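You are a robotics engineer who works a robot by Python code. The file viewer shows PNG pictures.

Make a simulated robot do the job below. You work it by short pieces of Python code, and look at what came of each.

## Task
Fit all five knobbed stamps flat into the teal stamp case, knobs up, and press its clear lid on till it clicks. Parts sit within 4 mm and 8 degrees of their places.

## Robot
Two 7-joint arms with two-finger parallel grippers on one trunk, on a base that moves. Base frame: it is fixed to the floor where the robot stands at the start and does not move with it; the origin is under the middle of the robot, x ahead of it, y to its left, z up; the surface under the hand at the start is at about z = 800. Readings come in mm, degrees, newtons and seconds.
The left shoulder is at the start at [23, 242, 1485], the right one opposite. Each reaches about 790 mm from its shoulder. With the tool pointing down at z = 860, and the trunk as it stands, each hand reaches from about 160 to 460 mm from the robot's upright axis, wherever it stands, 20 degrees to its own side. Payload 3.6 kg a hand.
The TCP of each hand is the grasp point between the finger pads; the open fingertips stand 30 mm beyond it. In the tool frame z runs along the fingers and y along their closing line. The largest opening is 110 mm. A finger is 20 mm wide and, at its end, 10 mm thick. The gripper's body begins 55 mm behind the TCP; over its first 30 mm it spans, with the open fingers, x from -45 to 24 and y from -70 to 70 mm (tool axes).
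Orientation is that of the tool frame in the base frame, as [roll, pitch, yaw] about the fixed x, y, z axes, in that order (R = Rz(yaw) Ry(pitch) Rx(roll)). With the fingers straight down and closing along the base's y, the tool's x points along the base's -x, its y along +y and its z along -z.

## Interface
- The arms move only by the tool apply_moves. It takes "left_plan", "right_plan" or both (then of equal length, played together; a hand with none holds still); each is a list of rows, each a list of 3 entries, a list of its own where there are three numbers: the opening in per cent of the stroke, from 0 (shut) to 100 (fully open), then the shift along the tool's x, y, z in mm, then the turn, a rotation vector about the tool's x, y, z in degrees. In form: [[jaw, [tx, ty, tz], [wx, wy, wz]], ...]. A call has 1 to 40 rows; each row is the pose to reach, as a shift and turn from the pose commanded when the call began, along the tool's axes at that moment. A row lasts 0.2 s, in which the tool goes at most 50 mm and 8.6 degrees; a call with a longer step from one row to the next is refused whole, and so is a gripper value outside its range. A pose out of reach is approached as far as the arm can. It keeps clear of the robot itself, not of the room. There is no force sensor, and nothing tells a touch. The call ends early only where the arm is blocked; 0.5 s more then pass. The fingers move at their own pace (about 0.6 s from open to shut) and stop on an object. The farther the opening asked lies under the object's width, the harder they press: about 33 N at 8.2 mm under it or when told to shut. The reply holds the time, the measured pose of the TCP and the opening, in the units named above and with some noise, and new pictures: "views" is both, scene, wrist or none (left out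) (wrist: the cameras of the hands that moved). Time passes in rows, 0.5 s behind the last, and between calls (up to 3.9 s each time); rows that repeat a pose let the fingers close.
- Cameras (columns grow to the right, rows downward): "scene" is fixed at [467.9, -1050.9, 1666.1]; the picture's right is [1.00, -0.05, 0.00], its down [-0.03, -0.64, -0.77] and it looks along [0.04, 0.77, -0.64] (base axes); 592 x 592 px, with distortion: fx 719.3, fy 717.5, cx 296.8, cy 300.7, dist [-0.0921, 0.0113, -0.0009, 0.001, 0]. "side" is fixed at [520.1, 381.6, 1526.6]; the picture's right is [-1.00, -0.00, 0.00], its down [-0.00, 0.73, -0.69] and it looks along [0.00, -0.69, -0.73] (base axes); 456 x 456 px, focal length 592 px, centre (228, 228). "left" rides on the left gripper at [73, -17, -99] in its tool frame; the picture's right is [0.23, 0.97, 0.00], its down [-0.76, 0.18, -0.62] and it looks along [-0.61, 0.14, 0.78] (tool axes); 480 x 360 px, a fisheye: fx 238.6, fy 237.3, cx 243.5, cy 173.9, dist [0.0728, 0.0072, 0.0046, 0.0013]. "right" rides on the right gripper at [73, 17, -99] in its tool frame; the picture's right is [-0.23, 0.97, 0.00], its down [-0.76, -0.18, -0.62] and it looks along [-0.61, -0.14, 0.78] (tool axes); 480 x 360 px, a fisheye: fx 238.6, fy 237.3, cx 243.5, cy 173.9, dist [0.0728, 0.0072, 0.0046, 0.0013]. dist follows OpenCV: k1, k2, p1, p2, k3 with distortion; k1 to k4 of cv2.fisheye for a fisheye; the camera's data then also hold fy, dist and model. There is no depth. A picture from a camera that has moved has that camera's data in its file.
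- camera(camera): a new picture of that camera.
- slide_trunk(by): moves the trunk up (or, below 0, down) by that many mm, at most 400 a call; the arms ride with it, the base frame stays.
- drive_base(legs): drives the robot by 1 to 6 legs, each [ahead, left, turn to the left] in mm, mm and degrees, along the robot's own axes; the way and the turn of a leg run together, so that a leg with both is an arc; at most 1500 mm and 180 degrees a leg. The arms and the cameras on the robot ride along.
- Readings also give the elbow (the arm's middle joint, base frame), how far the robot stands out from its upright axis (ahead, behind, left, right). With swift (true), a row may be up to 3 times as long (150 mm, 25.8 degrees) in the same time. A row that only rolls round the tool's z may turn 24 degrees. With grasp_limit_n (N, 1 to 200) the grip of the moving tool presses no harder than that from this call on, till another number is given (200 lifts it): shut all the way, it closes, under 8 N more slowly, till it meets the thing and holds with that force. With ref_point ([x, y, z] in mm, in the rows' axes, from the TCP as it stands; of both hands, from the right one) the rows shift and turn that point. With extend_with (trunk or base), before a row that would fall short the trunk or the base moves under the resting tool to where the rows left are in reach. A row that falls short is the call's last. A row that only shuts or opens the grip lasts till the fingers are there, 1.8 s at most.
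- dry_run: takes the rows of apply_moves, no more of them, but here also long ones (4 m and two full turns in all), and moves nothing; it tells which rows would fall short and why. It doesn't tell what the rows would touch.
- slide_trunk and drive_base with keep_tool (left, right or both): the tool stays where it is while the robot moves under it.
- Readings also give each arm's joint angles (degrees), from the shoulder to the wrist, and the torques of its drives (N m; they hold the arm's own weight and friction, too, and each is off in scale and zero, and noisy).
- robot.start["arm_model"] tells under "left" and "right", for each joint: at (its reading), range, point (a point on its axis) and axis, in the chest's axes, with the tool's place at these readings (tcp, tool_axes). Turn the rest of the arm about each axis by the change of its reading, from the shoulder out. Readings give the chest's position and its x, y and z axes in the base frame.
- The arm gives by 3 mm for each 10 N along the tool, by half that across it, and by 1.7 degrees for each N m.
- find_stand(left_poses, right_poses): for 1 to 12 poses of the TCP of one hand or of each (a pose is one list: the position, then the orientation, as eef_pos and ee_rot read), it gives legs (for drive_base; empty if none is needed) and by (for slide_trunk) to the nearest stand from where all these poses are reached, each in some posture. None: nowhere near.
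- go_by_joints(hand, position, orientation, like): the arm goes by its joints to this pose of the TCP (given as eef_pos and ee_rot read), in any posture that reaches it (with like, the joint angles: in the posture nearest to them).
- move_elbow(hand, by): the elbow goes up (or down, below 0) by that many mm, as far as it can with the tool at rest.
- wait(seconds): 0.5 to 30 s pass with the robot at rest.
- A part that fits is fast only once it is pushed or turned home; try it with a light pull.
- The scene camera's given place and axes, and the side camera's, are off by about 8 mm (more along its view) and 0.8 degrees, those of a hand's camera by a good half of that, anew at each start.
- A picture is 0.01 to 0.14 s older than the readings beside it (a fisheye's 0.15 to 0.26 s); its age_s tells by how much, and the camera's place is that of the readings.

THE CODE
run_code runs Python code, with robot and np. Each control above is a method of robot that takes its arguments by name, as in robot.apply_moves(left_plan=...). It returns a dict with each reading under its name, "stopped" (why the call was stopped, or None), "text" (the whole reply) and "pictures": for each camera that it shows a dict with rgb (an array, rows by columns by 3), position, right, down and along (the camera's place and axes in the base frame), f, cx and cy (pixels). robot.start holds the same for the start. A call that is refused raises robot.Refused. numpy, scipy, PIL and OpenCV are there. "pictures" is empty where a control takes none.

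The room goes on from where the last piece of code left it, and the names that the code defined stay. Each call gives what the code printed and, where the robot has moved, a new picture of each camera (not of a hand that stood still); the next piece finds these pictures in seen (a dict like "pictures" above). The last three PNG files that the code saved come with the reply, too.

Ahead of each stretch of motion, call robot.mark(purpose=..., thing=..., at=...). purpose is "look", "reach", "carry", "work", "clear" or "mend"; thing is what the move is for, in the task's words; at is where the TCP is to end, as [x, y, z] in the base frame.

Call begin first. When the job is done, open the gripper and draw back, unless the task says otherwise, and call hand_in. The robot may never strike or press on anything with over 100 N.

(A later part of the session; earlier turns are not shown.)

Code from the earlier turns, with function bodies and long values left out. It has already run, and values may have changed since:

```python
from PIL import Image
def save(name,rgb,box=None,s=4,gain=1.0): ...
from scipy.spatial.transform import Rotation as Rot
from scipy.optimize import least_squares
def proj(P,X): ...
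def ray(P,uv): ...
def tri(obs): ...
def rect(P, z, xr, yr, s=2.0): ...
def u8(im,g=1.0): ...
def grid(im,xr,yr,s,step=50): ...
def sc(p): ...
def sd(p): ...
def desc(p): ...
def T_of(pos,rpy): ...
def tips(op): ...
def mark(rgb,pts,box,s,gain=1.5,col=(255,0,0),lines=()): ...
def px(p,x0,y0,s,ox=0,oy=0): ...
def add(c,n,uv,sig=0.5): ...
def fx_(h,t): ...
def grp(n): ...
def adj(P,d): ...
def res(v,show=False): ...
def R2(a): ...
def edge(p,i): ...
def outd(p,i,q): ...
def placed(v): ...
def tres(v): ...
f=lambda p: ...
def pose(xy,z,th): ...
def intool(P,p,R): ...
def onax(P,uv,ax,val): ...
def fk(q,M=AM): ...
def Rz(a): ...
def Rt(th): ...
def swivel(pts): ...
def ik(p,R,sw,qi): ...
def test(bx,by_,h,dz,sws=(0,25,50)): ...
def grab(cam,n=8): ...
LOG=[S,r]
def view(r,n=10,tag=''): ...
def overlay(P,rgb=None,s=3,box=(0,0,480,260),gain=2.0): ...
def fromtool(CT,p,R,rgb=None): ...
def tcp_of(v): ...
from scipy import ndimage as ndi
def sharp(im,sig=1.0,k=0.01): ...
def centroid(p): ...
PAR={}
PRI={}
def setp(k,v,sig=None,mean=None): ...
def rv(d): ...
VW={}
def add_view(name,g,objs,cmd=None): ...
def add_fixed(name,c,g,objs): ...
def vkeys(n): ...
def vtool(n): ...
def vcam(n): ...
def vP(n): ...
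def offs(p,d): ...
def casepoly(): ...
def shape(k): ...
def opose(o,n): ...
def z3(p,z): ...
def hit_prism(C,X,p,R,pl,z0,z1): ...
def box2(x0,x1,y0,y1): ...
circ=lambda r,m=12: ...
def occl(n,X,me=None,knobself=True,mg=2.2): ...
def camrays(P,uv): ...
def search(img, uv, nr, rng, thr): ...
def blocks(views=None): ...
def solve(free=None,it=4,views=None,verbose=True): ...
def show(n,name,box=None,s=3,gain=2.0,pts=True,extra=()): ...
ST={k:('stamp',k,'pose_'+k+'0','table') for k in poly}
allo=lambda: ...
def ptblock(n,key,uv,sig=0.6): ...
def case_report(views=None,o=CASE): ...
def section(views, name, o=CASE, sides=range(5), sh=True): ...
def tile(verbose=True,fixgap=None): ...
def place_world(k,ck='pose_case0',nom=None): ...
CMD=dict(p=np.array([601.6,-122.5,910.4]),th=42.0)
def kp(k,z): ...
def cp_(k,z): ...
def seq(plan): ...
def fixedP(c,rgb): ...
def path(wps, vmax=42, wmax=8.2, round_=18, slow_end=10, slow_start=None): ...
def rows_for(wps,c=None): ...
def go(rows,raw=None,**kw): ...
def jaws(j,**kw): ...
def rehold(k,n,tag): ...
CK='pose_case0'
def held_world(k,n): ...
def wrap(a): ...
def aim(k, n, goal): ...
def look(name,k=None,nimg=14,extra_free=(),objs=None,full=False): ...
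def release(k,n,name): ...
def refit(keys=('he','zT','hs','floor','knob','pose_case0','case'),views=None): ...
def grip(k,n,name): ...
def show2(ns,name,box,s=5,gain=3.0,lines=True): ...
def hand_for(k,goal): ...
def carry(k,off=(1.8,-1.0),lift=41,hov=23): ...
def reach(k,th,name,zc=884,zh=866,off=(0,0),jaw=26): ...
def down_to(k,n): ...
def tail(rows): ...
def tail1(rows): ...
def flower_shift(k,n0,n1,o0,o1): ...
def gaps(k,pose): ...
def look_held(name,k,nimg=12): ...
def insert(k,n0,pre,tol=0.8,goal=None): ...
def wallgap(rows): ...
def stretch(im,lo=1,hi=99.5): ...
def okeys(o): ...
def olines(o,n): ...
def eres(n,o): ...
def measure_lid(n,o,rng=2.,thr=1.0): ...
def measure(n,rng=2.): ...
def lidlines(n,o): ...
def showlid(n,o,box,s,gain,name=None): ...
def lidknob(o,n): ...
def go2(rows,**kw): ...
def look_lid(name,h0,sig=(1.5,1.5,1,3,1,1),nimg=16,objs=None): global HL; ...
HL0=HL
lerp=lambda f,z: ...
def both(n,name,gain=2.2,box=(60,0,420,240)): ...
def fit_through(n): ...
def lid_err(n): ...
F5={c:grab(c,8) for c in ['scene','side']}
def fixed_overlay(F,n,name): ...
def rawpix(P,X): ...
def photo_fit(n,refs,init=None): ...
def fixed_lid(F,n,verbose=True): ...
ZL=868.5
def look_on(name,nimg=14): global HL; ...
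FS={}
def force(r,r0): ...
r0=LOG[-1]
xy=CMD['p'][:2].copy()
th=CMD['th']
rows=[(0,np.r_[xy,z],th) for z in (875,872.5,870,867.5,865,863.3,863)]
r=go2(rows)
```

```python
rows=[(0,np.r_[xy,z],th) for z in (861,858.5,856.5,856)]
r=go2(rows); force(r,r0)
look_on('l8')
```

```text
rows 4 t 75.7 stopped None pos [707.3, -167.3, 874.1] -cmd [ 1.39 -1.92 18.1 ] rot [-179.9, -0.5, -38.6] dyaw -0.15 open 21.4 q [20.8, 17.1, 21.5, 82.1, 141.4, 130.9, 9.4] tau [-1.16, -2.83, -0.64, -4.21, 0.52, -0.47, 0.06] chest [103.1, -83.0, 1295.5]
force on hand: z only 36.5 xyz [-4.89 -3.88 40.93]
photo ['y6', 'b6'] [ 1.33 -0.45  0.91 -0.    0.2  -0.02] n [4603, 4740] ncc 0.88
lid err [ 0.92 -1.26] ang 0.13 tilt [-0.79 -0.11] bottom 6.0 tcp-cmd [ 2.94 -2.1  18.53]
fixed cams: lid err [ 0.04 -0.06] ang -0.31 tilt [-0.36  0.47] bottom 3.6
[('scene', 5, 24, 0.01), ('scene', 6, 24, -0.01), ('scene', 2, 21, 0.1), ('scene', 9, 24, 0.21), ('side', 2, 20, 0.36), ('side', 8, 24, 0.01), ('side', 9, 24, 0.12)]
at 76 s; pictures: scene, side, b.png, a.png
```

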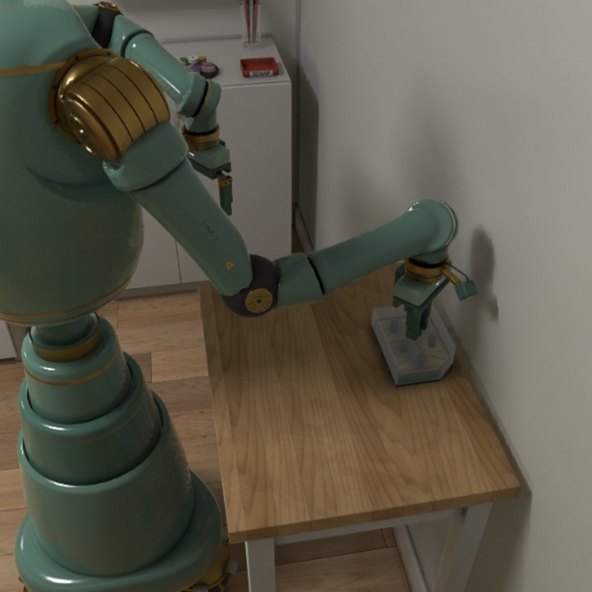

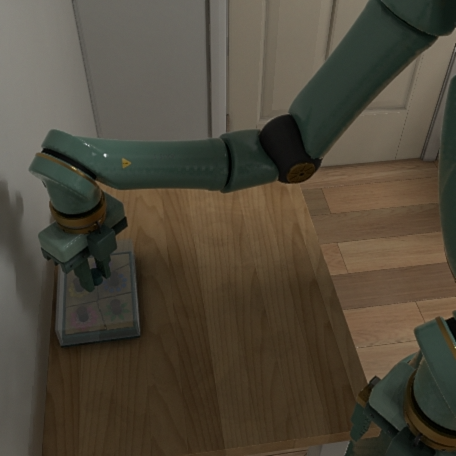

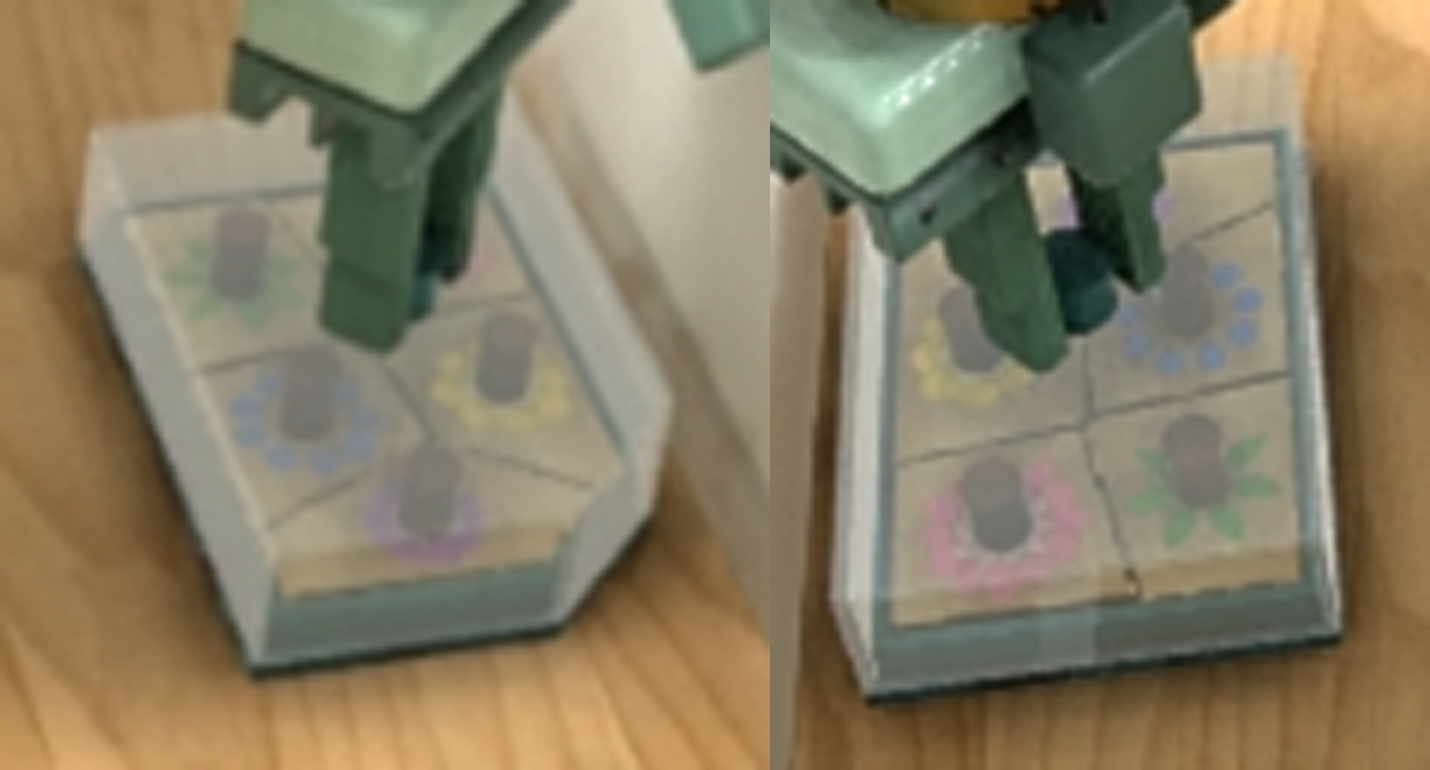

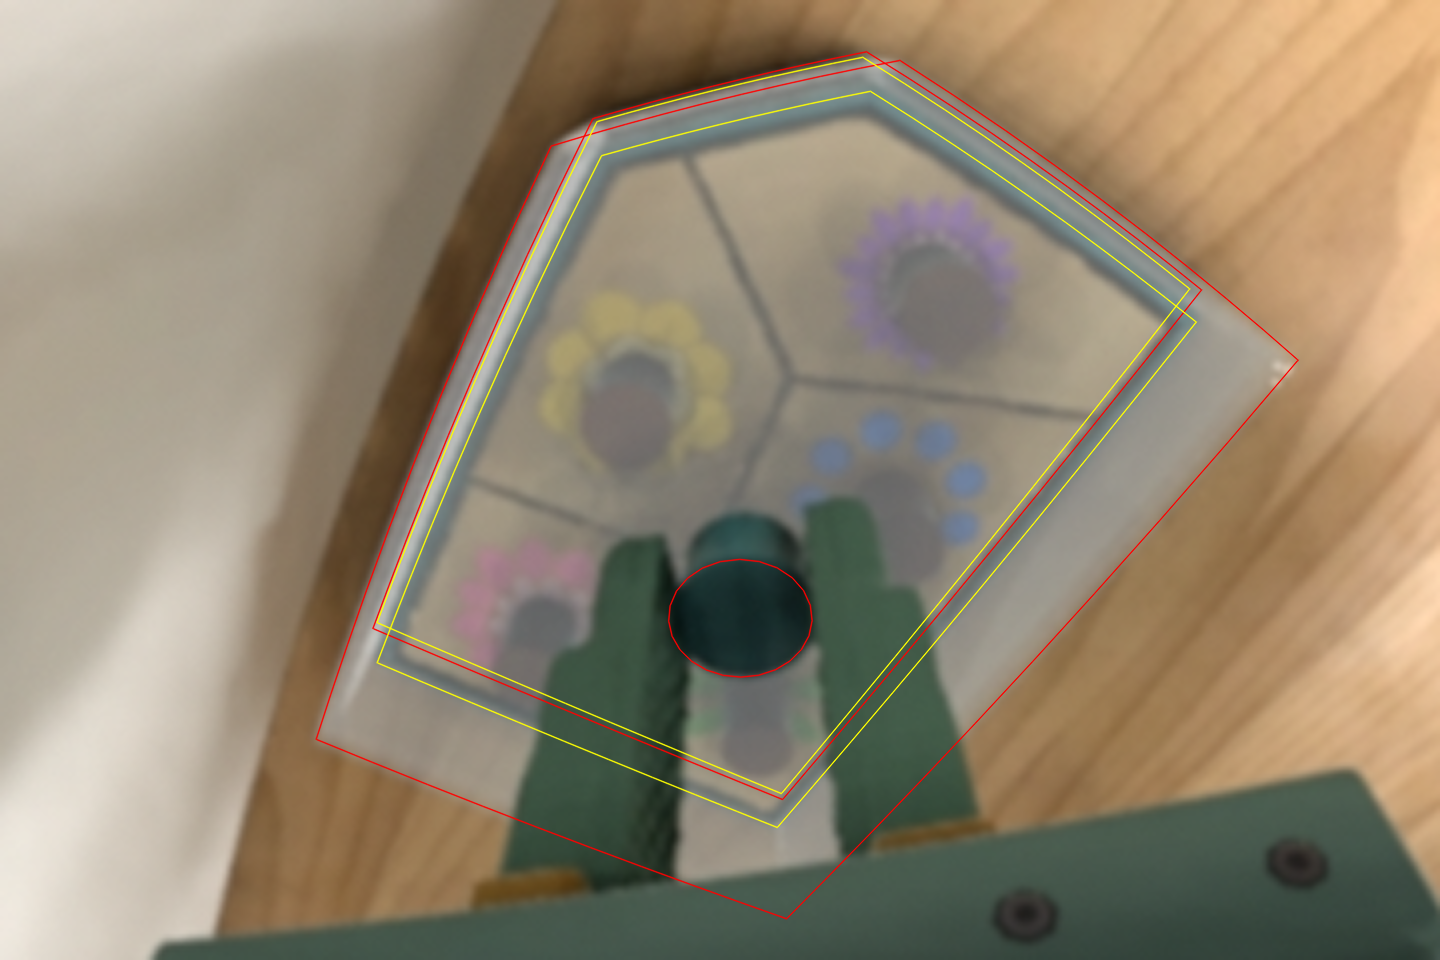

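```python
robot.mark(purpose='work',thing='clear lid',at=[*xy,877.5])
rows=[(0,np.r_[xy,z],th) for z in (862,868,872.5,875,877,877.5,877.5)]
r=go2(rows); force(r,r0)
look_on('l9')
Image.fromarray(np.vstack([np.hstack([mark(FS[n]['scene']['rgb'],[],(385,360,460,395),6,2.4) for n in ['l6','l8','l9']]),np.hstack([mark(FS[n]['side']['rgb'],[],(70,320,145,355),6,3.0) for n in ['l6','l8','l9']])])).save('c.png')
```

```text
rows 7 t 77.2 stopped None pos [705.6, -164.5, 876.9] -cmd [-0.31  0.88 -0.6 ] rot [179.7, 0.0, -38.4] dyaw 0.05 open 21.4 q [20.4, 17.7, 20.7, 83.5, 140.8, 133.4, 8.6] tau [12.72, 7.42, 1.77, 7.35, -0.02, -0.02, 0.01] chest [108.2, -83.4, 1294.5]
force on hand: z only -3.7 xyz [ 0.26  0.85 -3.99]
photo ['y6', 'b6'] [ 2.92 -1.97 -1.32  0.15  0.1  -0.03] n [4686, 4785] ncc 0.88
lid err [ 0.69 -1.09] ang 0.24 tilt [-0.63  0.41] bottom 6.0 tcp-cmd [ 3.37 -2.01 -2.98]
fixed cams: lid err [-0.61  0.09] ang -0.35 tilt [-0.59  0.93] bottom 6.1
[('scene', 5, 24, 0.02), ('scene', 6, 24, 0.05), ('scene', 2, 21, 0.17), ('scene', 9, 24, 0.27), ('side', 2, 20, 0.43), ('side', 8, 24, 0.05), ('side', 9, 24, 0.27)]
at 77 s; pictures: scene, left, side, b.png, a.png, c.png
```

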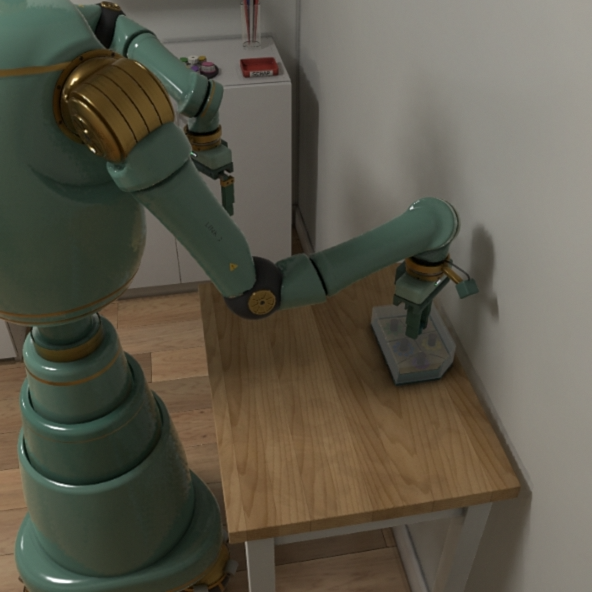

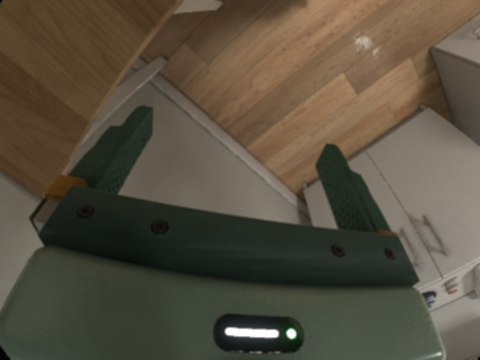

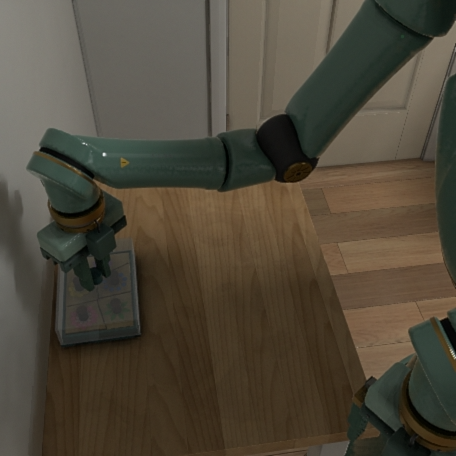

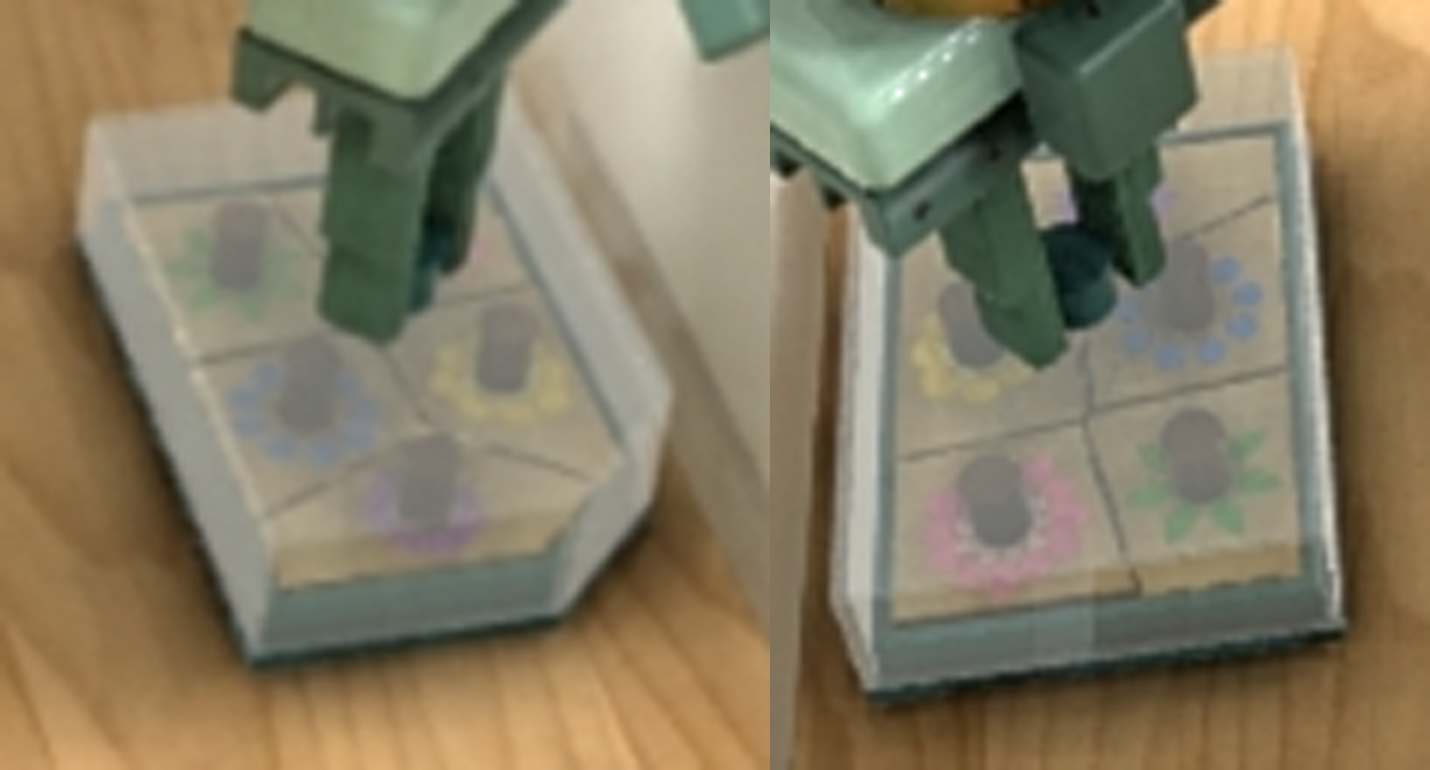

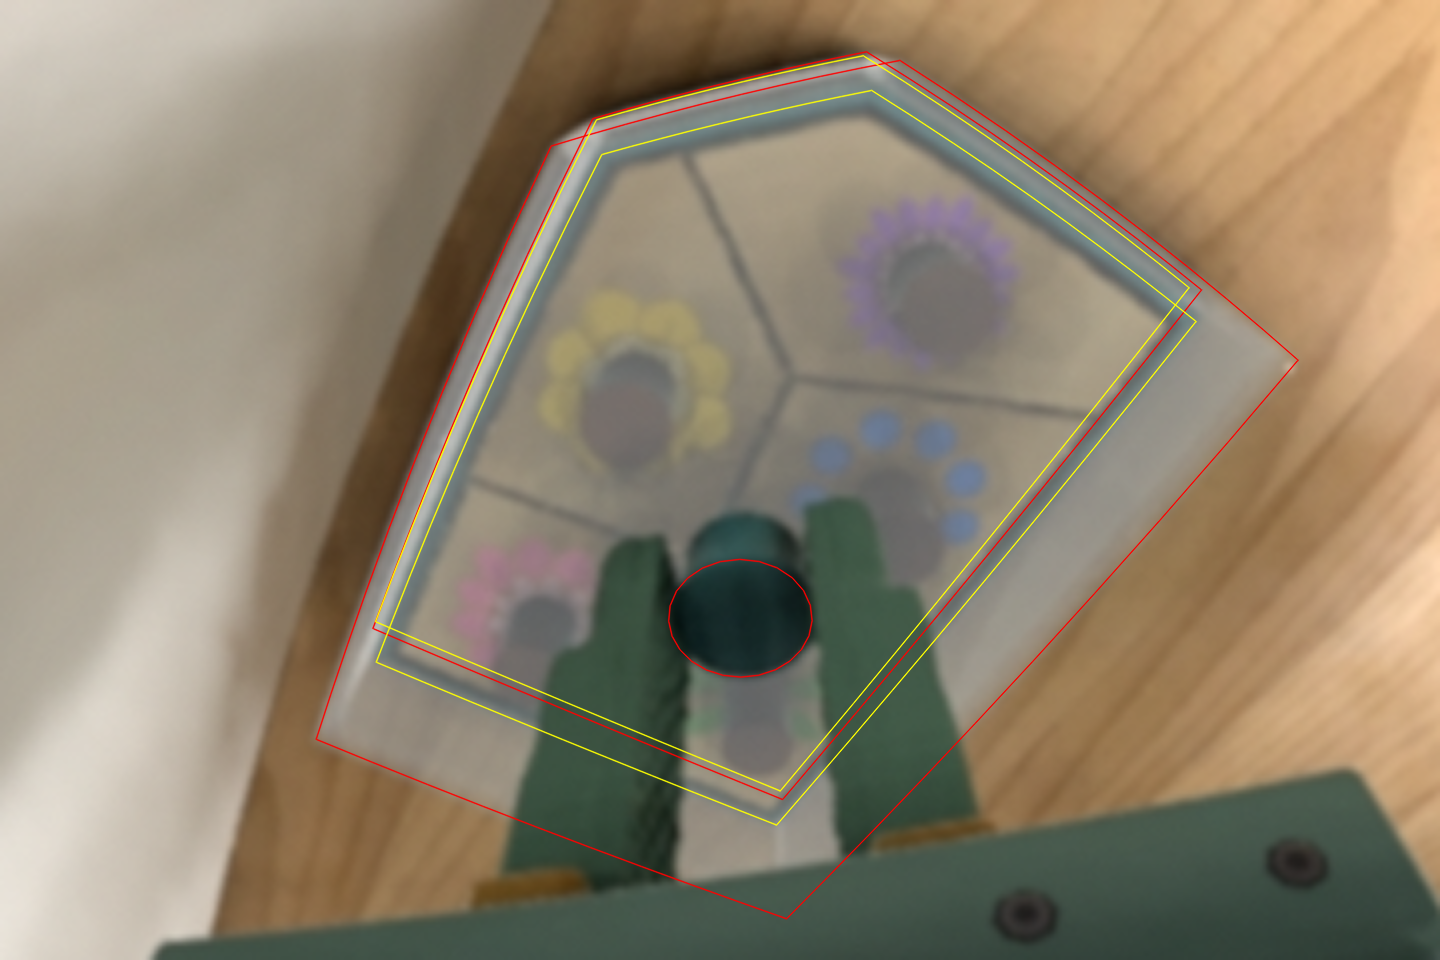

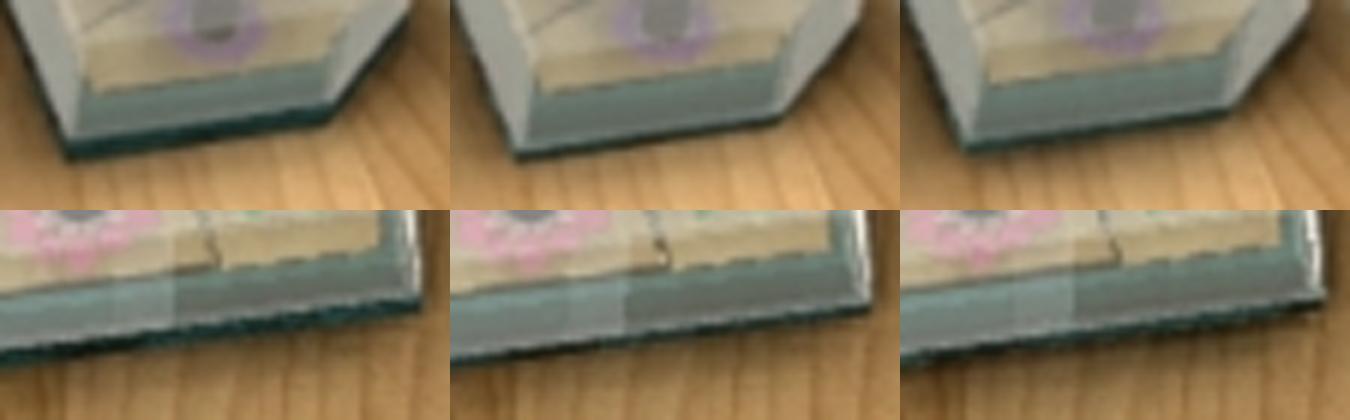

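```python
robot.mark(purpose='work',thing='teal stamp case',at=[*xy,873])
r=go2([(0,np.r_[xy,z],th) for z in (875,873.3,872.8)]); force(r,r0)
end=np.array([625,-175,945.])
robot.mark(purpose='clear',thing='clear lid',at=end.tolist())
r=jaws(42)
rows=path([(np.r_[xy,912],th,50),(end,th-12,100)],round_=14)
d=robot.dry_run(right_plan=rows_for(rows))['text']; print(d,wallgap(rows)); assert 'every row' in d
r=go2(rows)
FE={c:grab(c,8) for c in ['scene','side']}
Image.fromarray(np.hstack([mark(FE['scene']['rgb'],[],(360,290,470,400),7,2.2),mark(FE['side']['rgb'],[],(45,230,155,358),6,2.5)[np.clip(np.arange(770),0,767)]])).save('b.png')
g=view(r,10,'end'); save('a.png',sharp(g['rgb'],1,.01),(0,0,330,240),4,2.2)
```

```text
rows 3 t 77.9 stopped None pos [705.7, -165.8, 873.5] -cmd [-0.21 -0.42  0.7 ] rot [-180.0, -0.1, -38.7] dyaw -0.25 open 21.4 q [20.3, 17.1, 21.3, 83.3, 141.0, 132.4, 8.9] tau [12.37, 5.98, 1.6, 6.34, 0.08, -0.28, 0.02] chest [107.9, -82.9, 1294.6]
force on hand: z only -0.9 xyz [-3.14 -1.6   1.82]
rows 1 t 78.5 stopped None pos [706.9, -164.9, 873.9] -cmd [0.99 0.48 1.1 ] rot [-180.0, -0.1, -38.7] dyaw -0.25 open 46.4 q [20.4, 17.1, 21.4, 83.1, 140.9, 132.2, 8.9] tau [10.03, 6.3, 1.3, 5.19, -0.12, 0.03, 0.02] chest [107.8, -82.6, 1294.6]
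every row is in reach 20.429190717483152
rows 6 t 80.1 stopped None pos [625.1, -174.4, 945.5] -cmd [0.1 0.6 0.5] rot [-179.9, 0.1, -50.5] dyaw -0.05 open 110.2 q [6.0, 28.0, 13.9, 112.4, 135.9, 164.4, 16.7] tau [7.72, 7.52, 3.35, 4.94, 0.06, 0.09, 0.0] chest [108.8, -82.7, 1294.5]
at 80 s; pictures: scene, right, side, b.png, a.png
```

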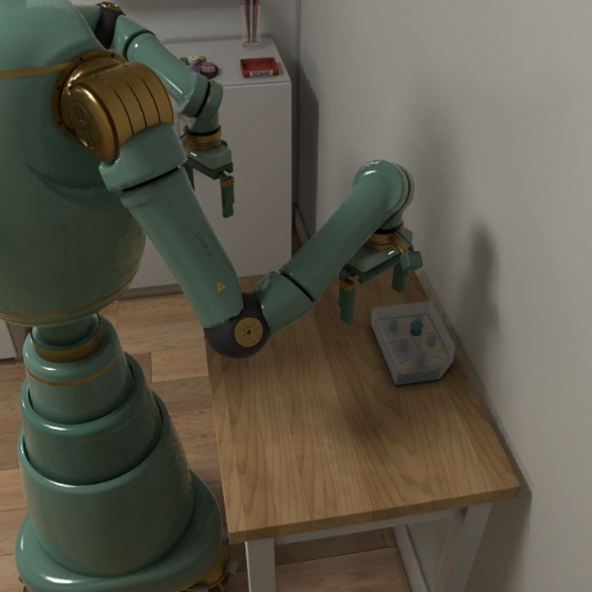

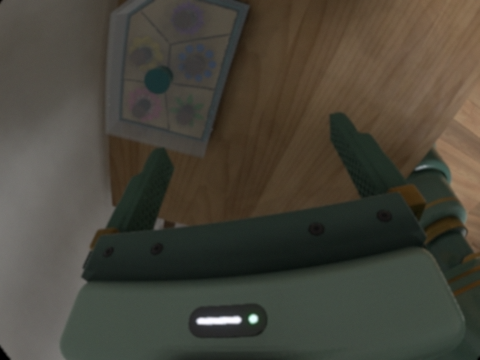

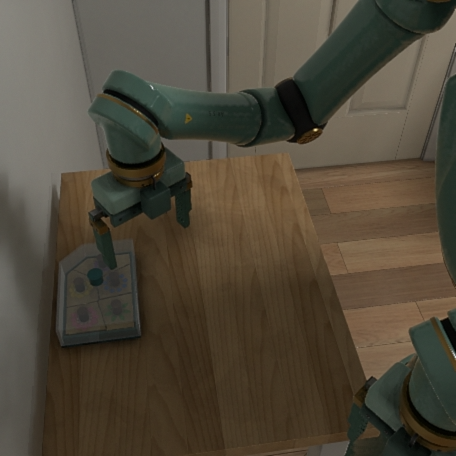

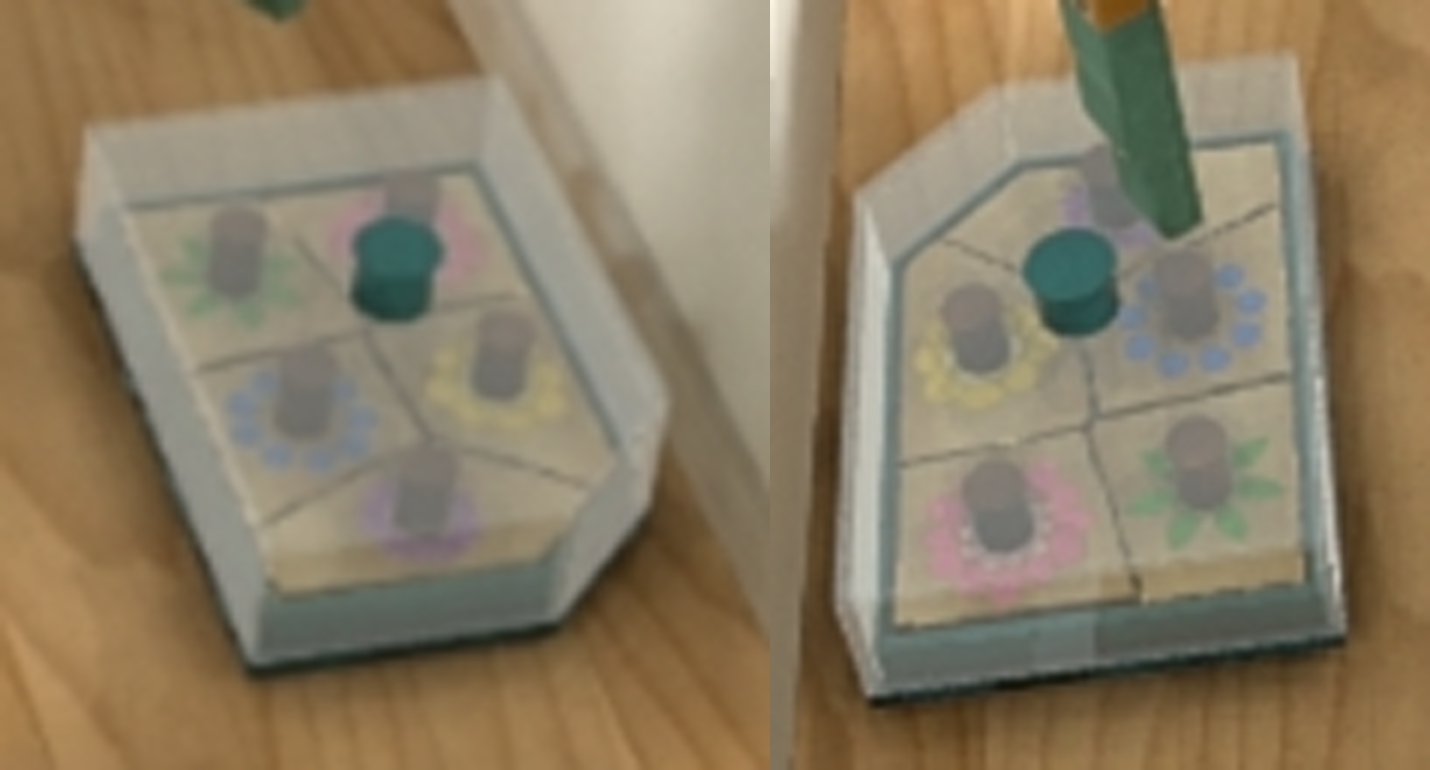

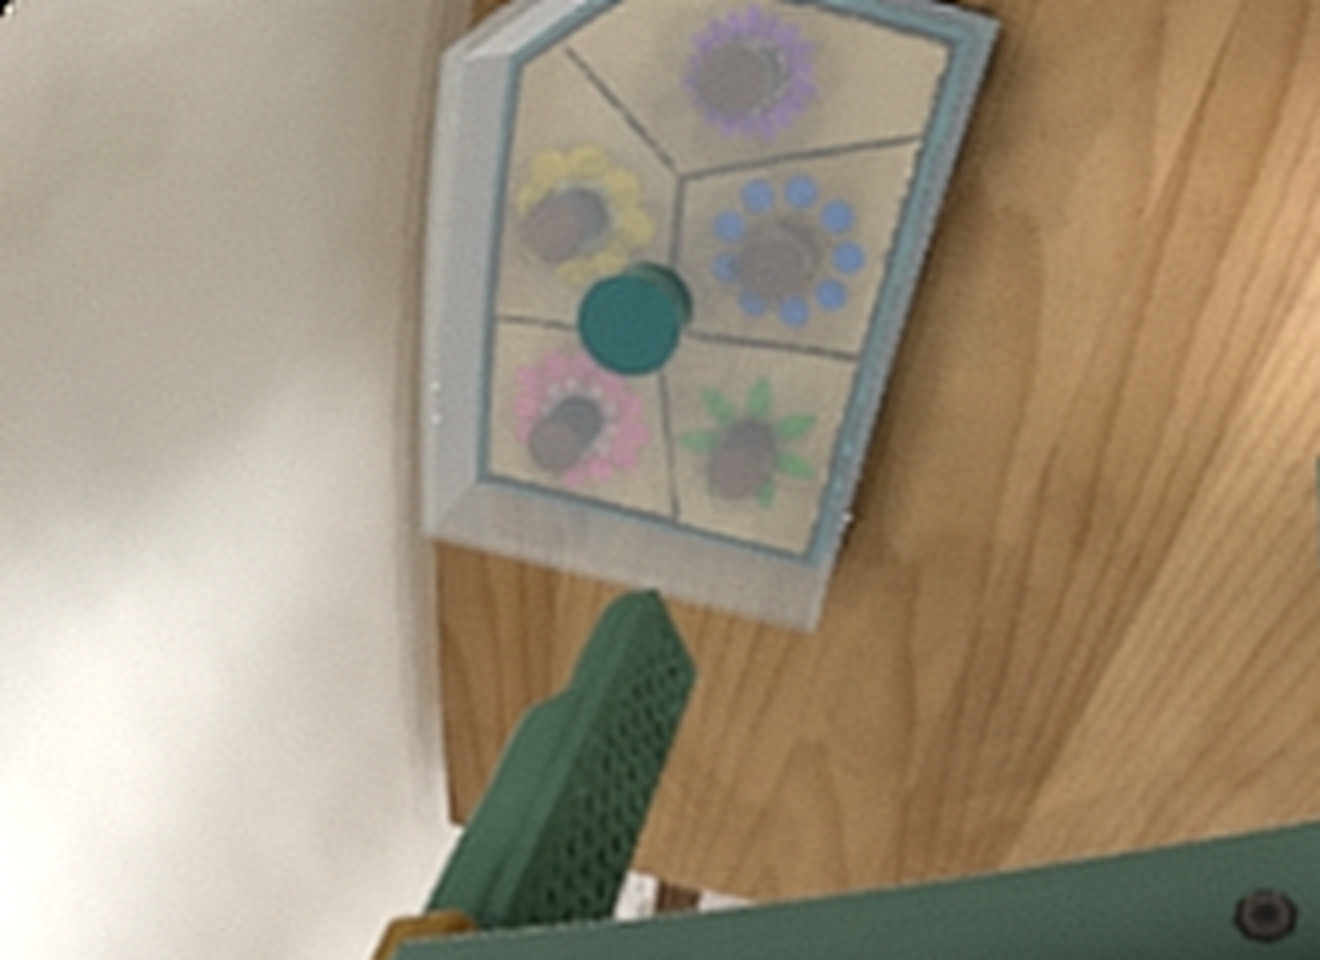

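Request:
hand_in()

```text
Handed in.
```

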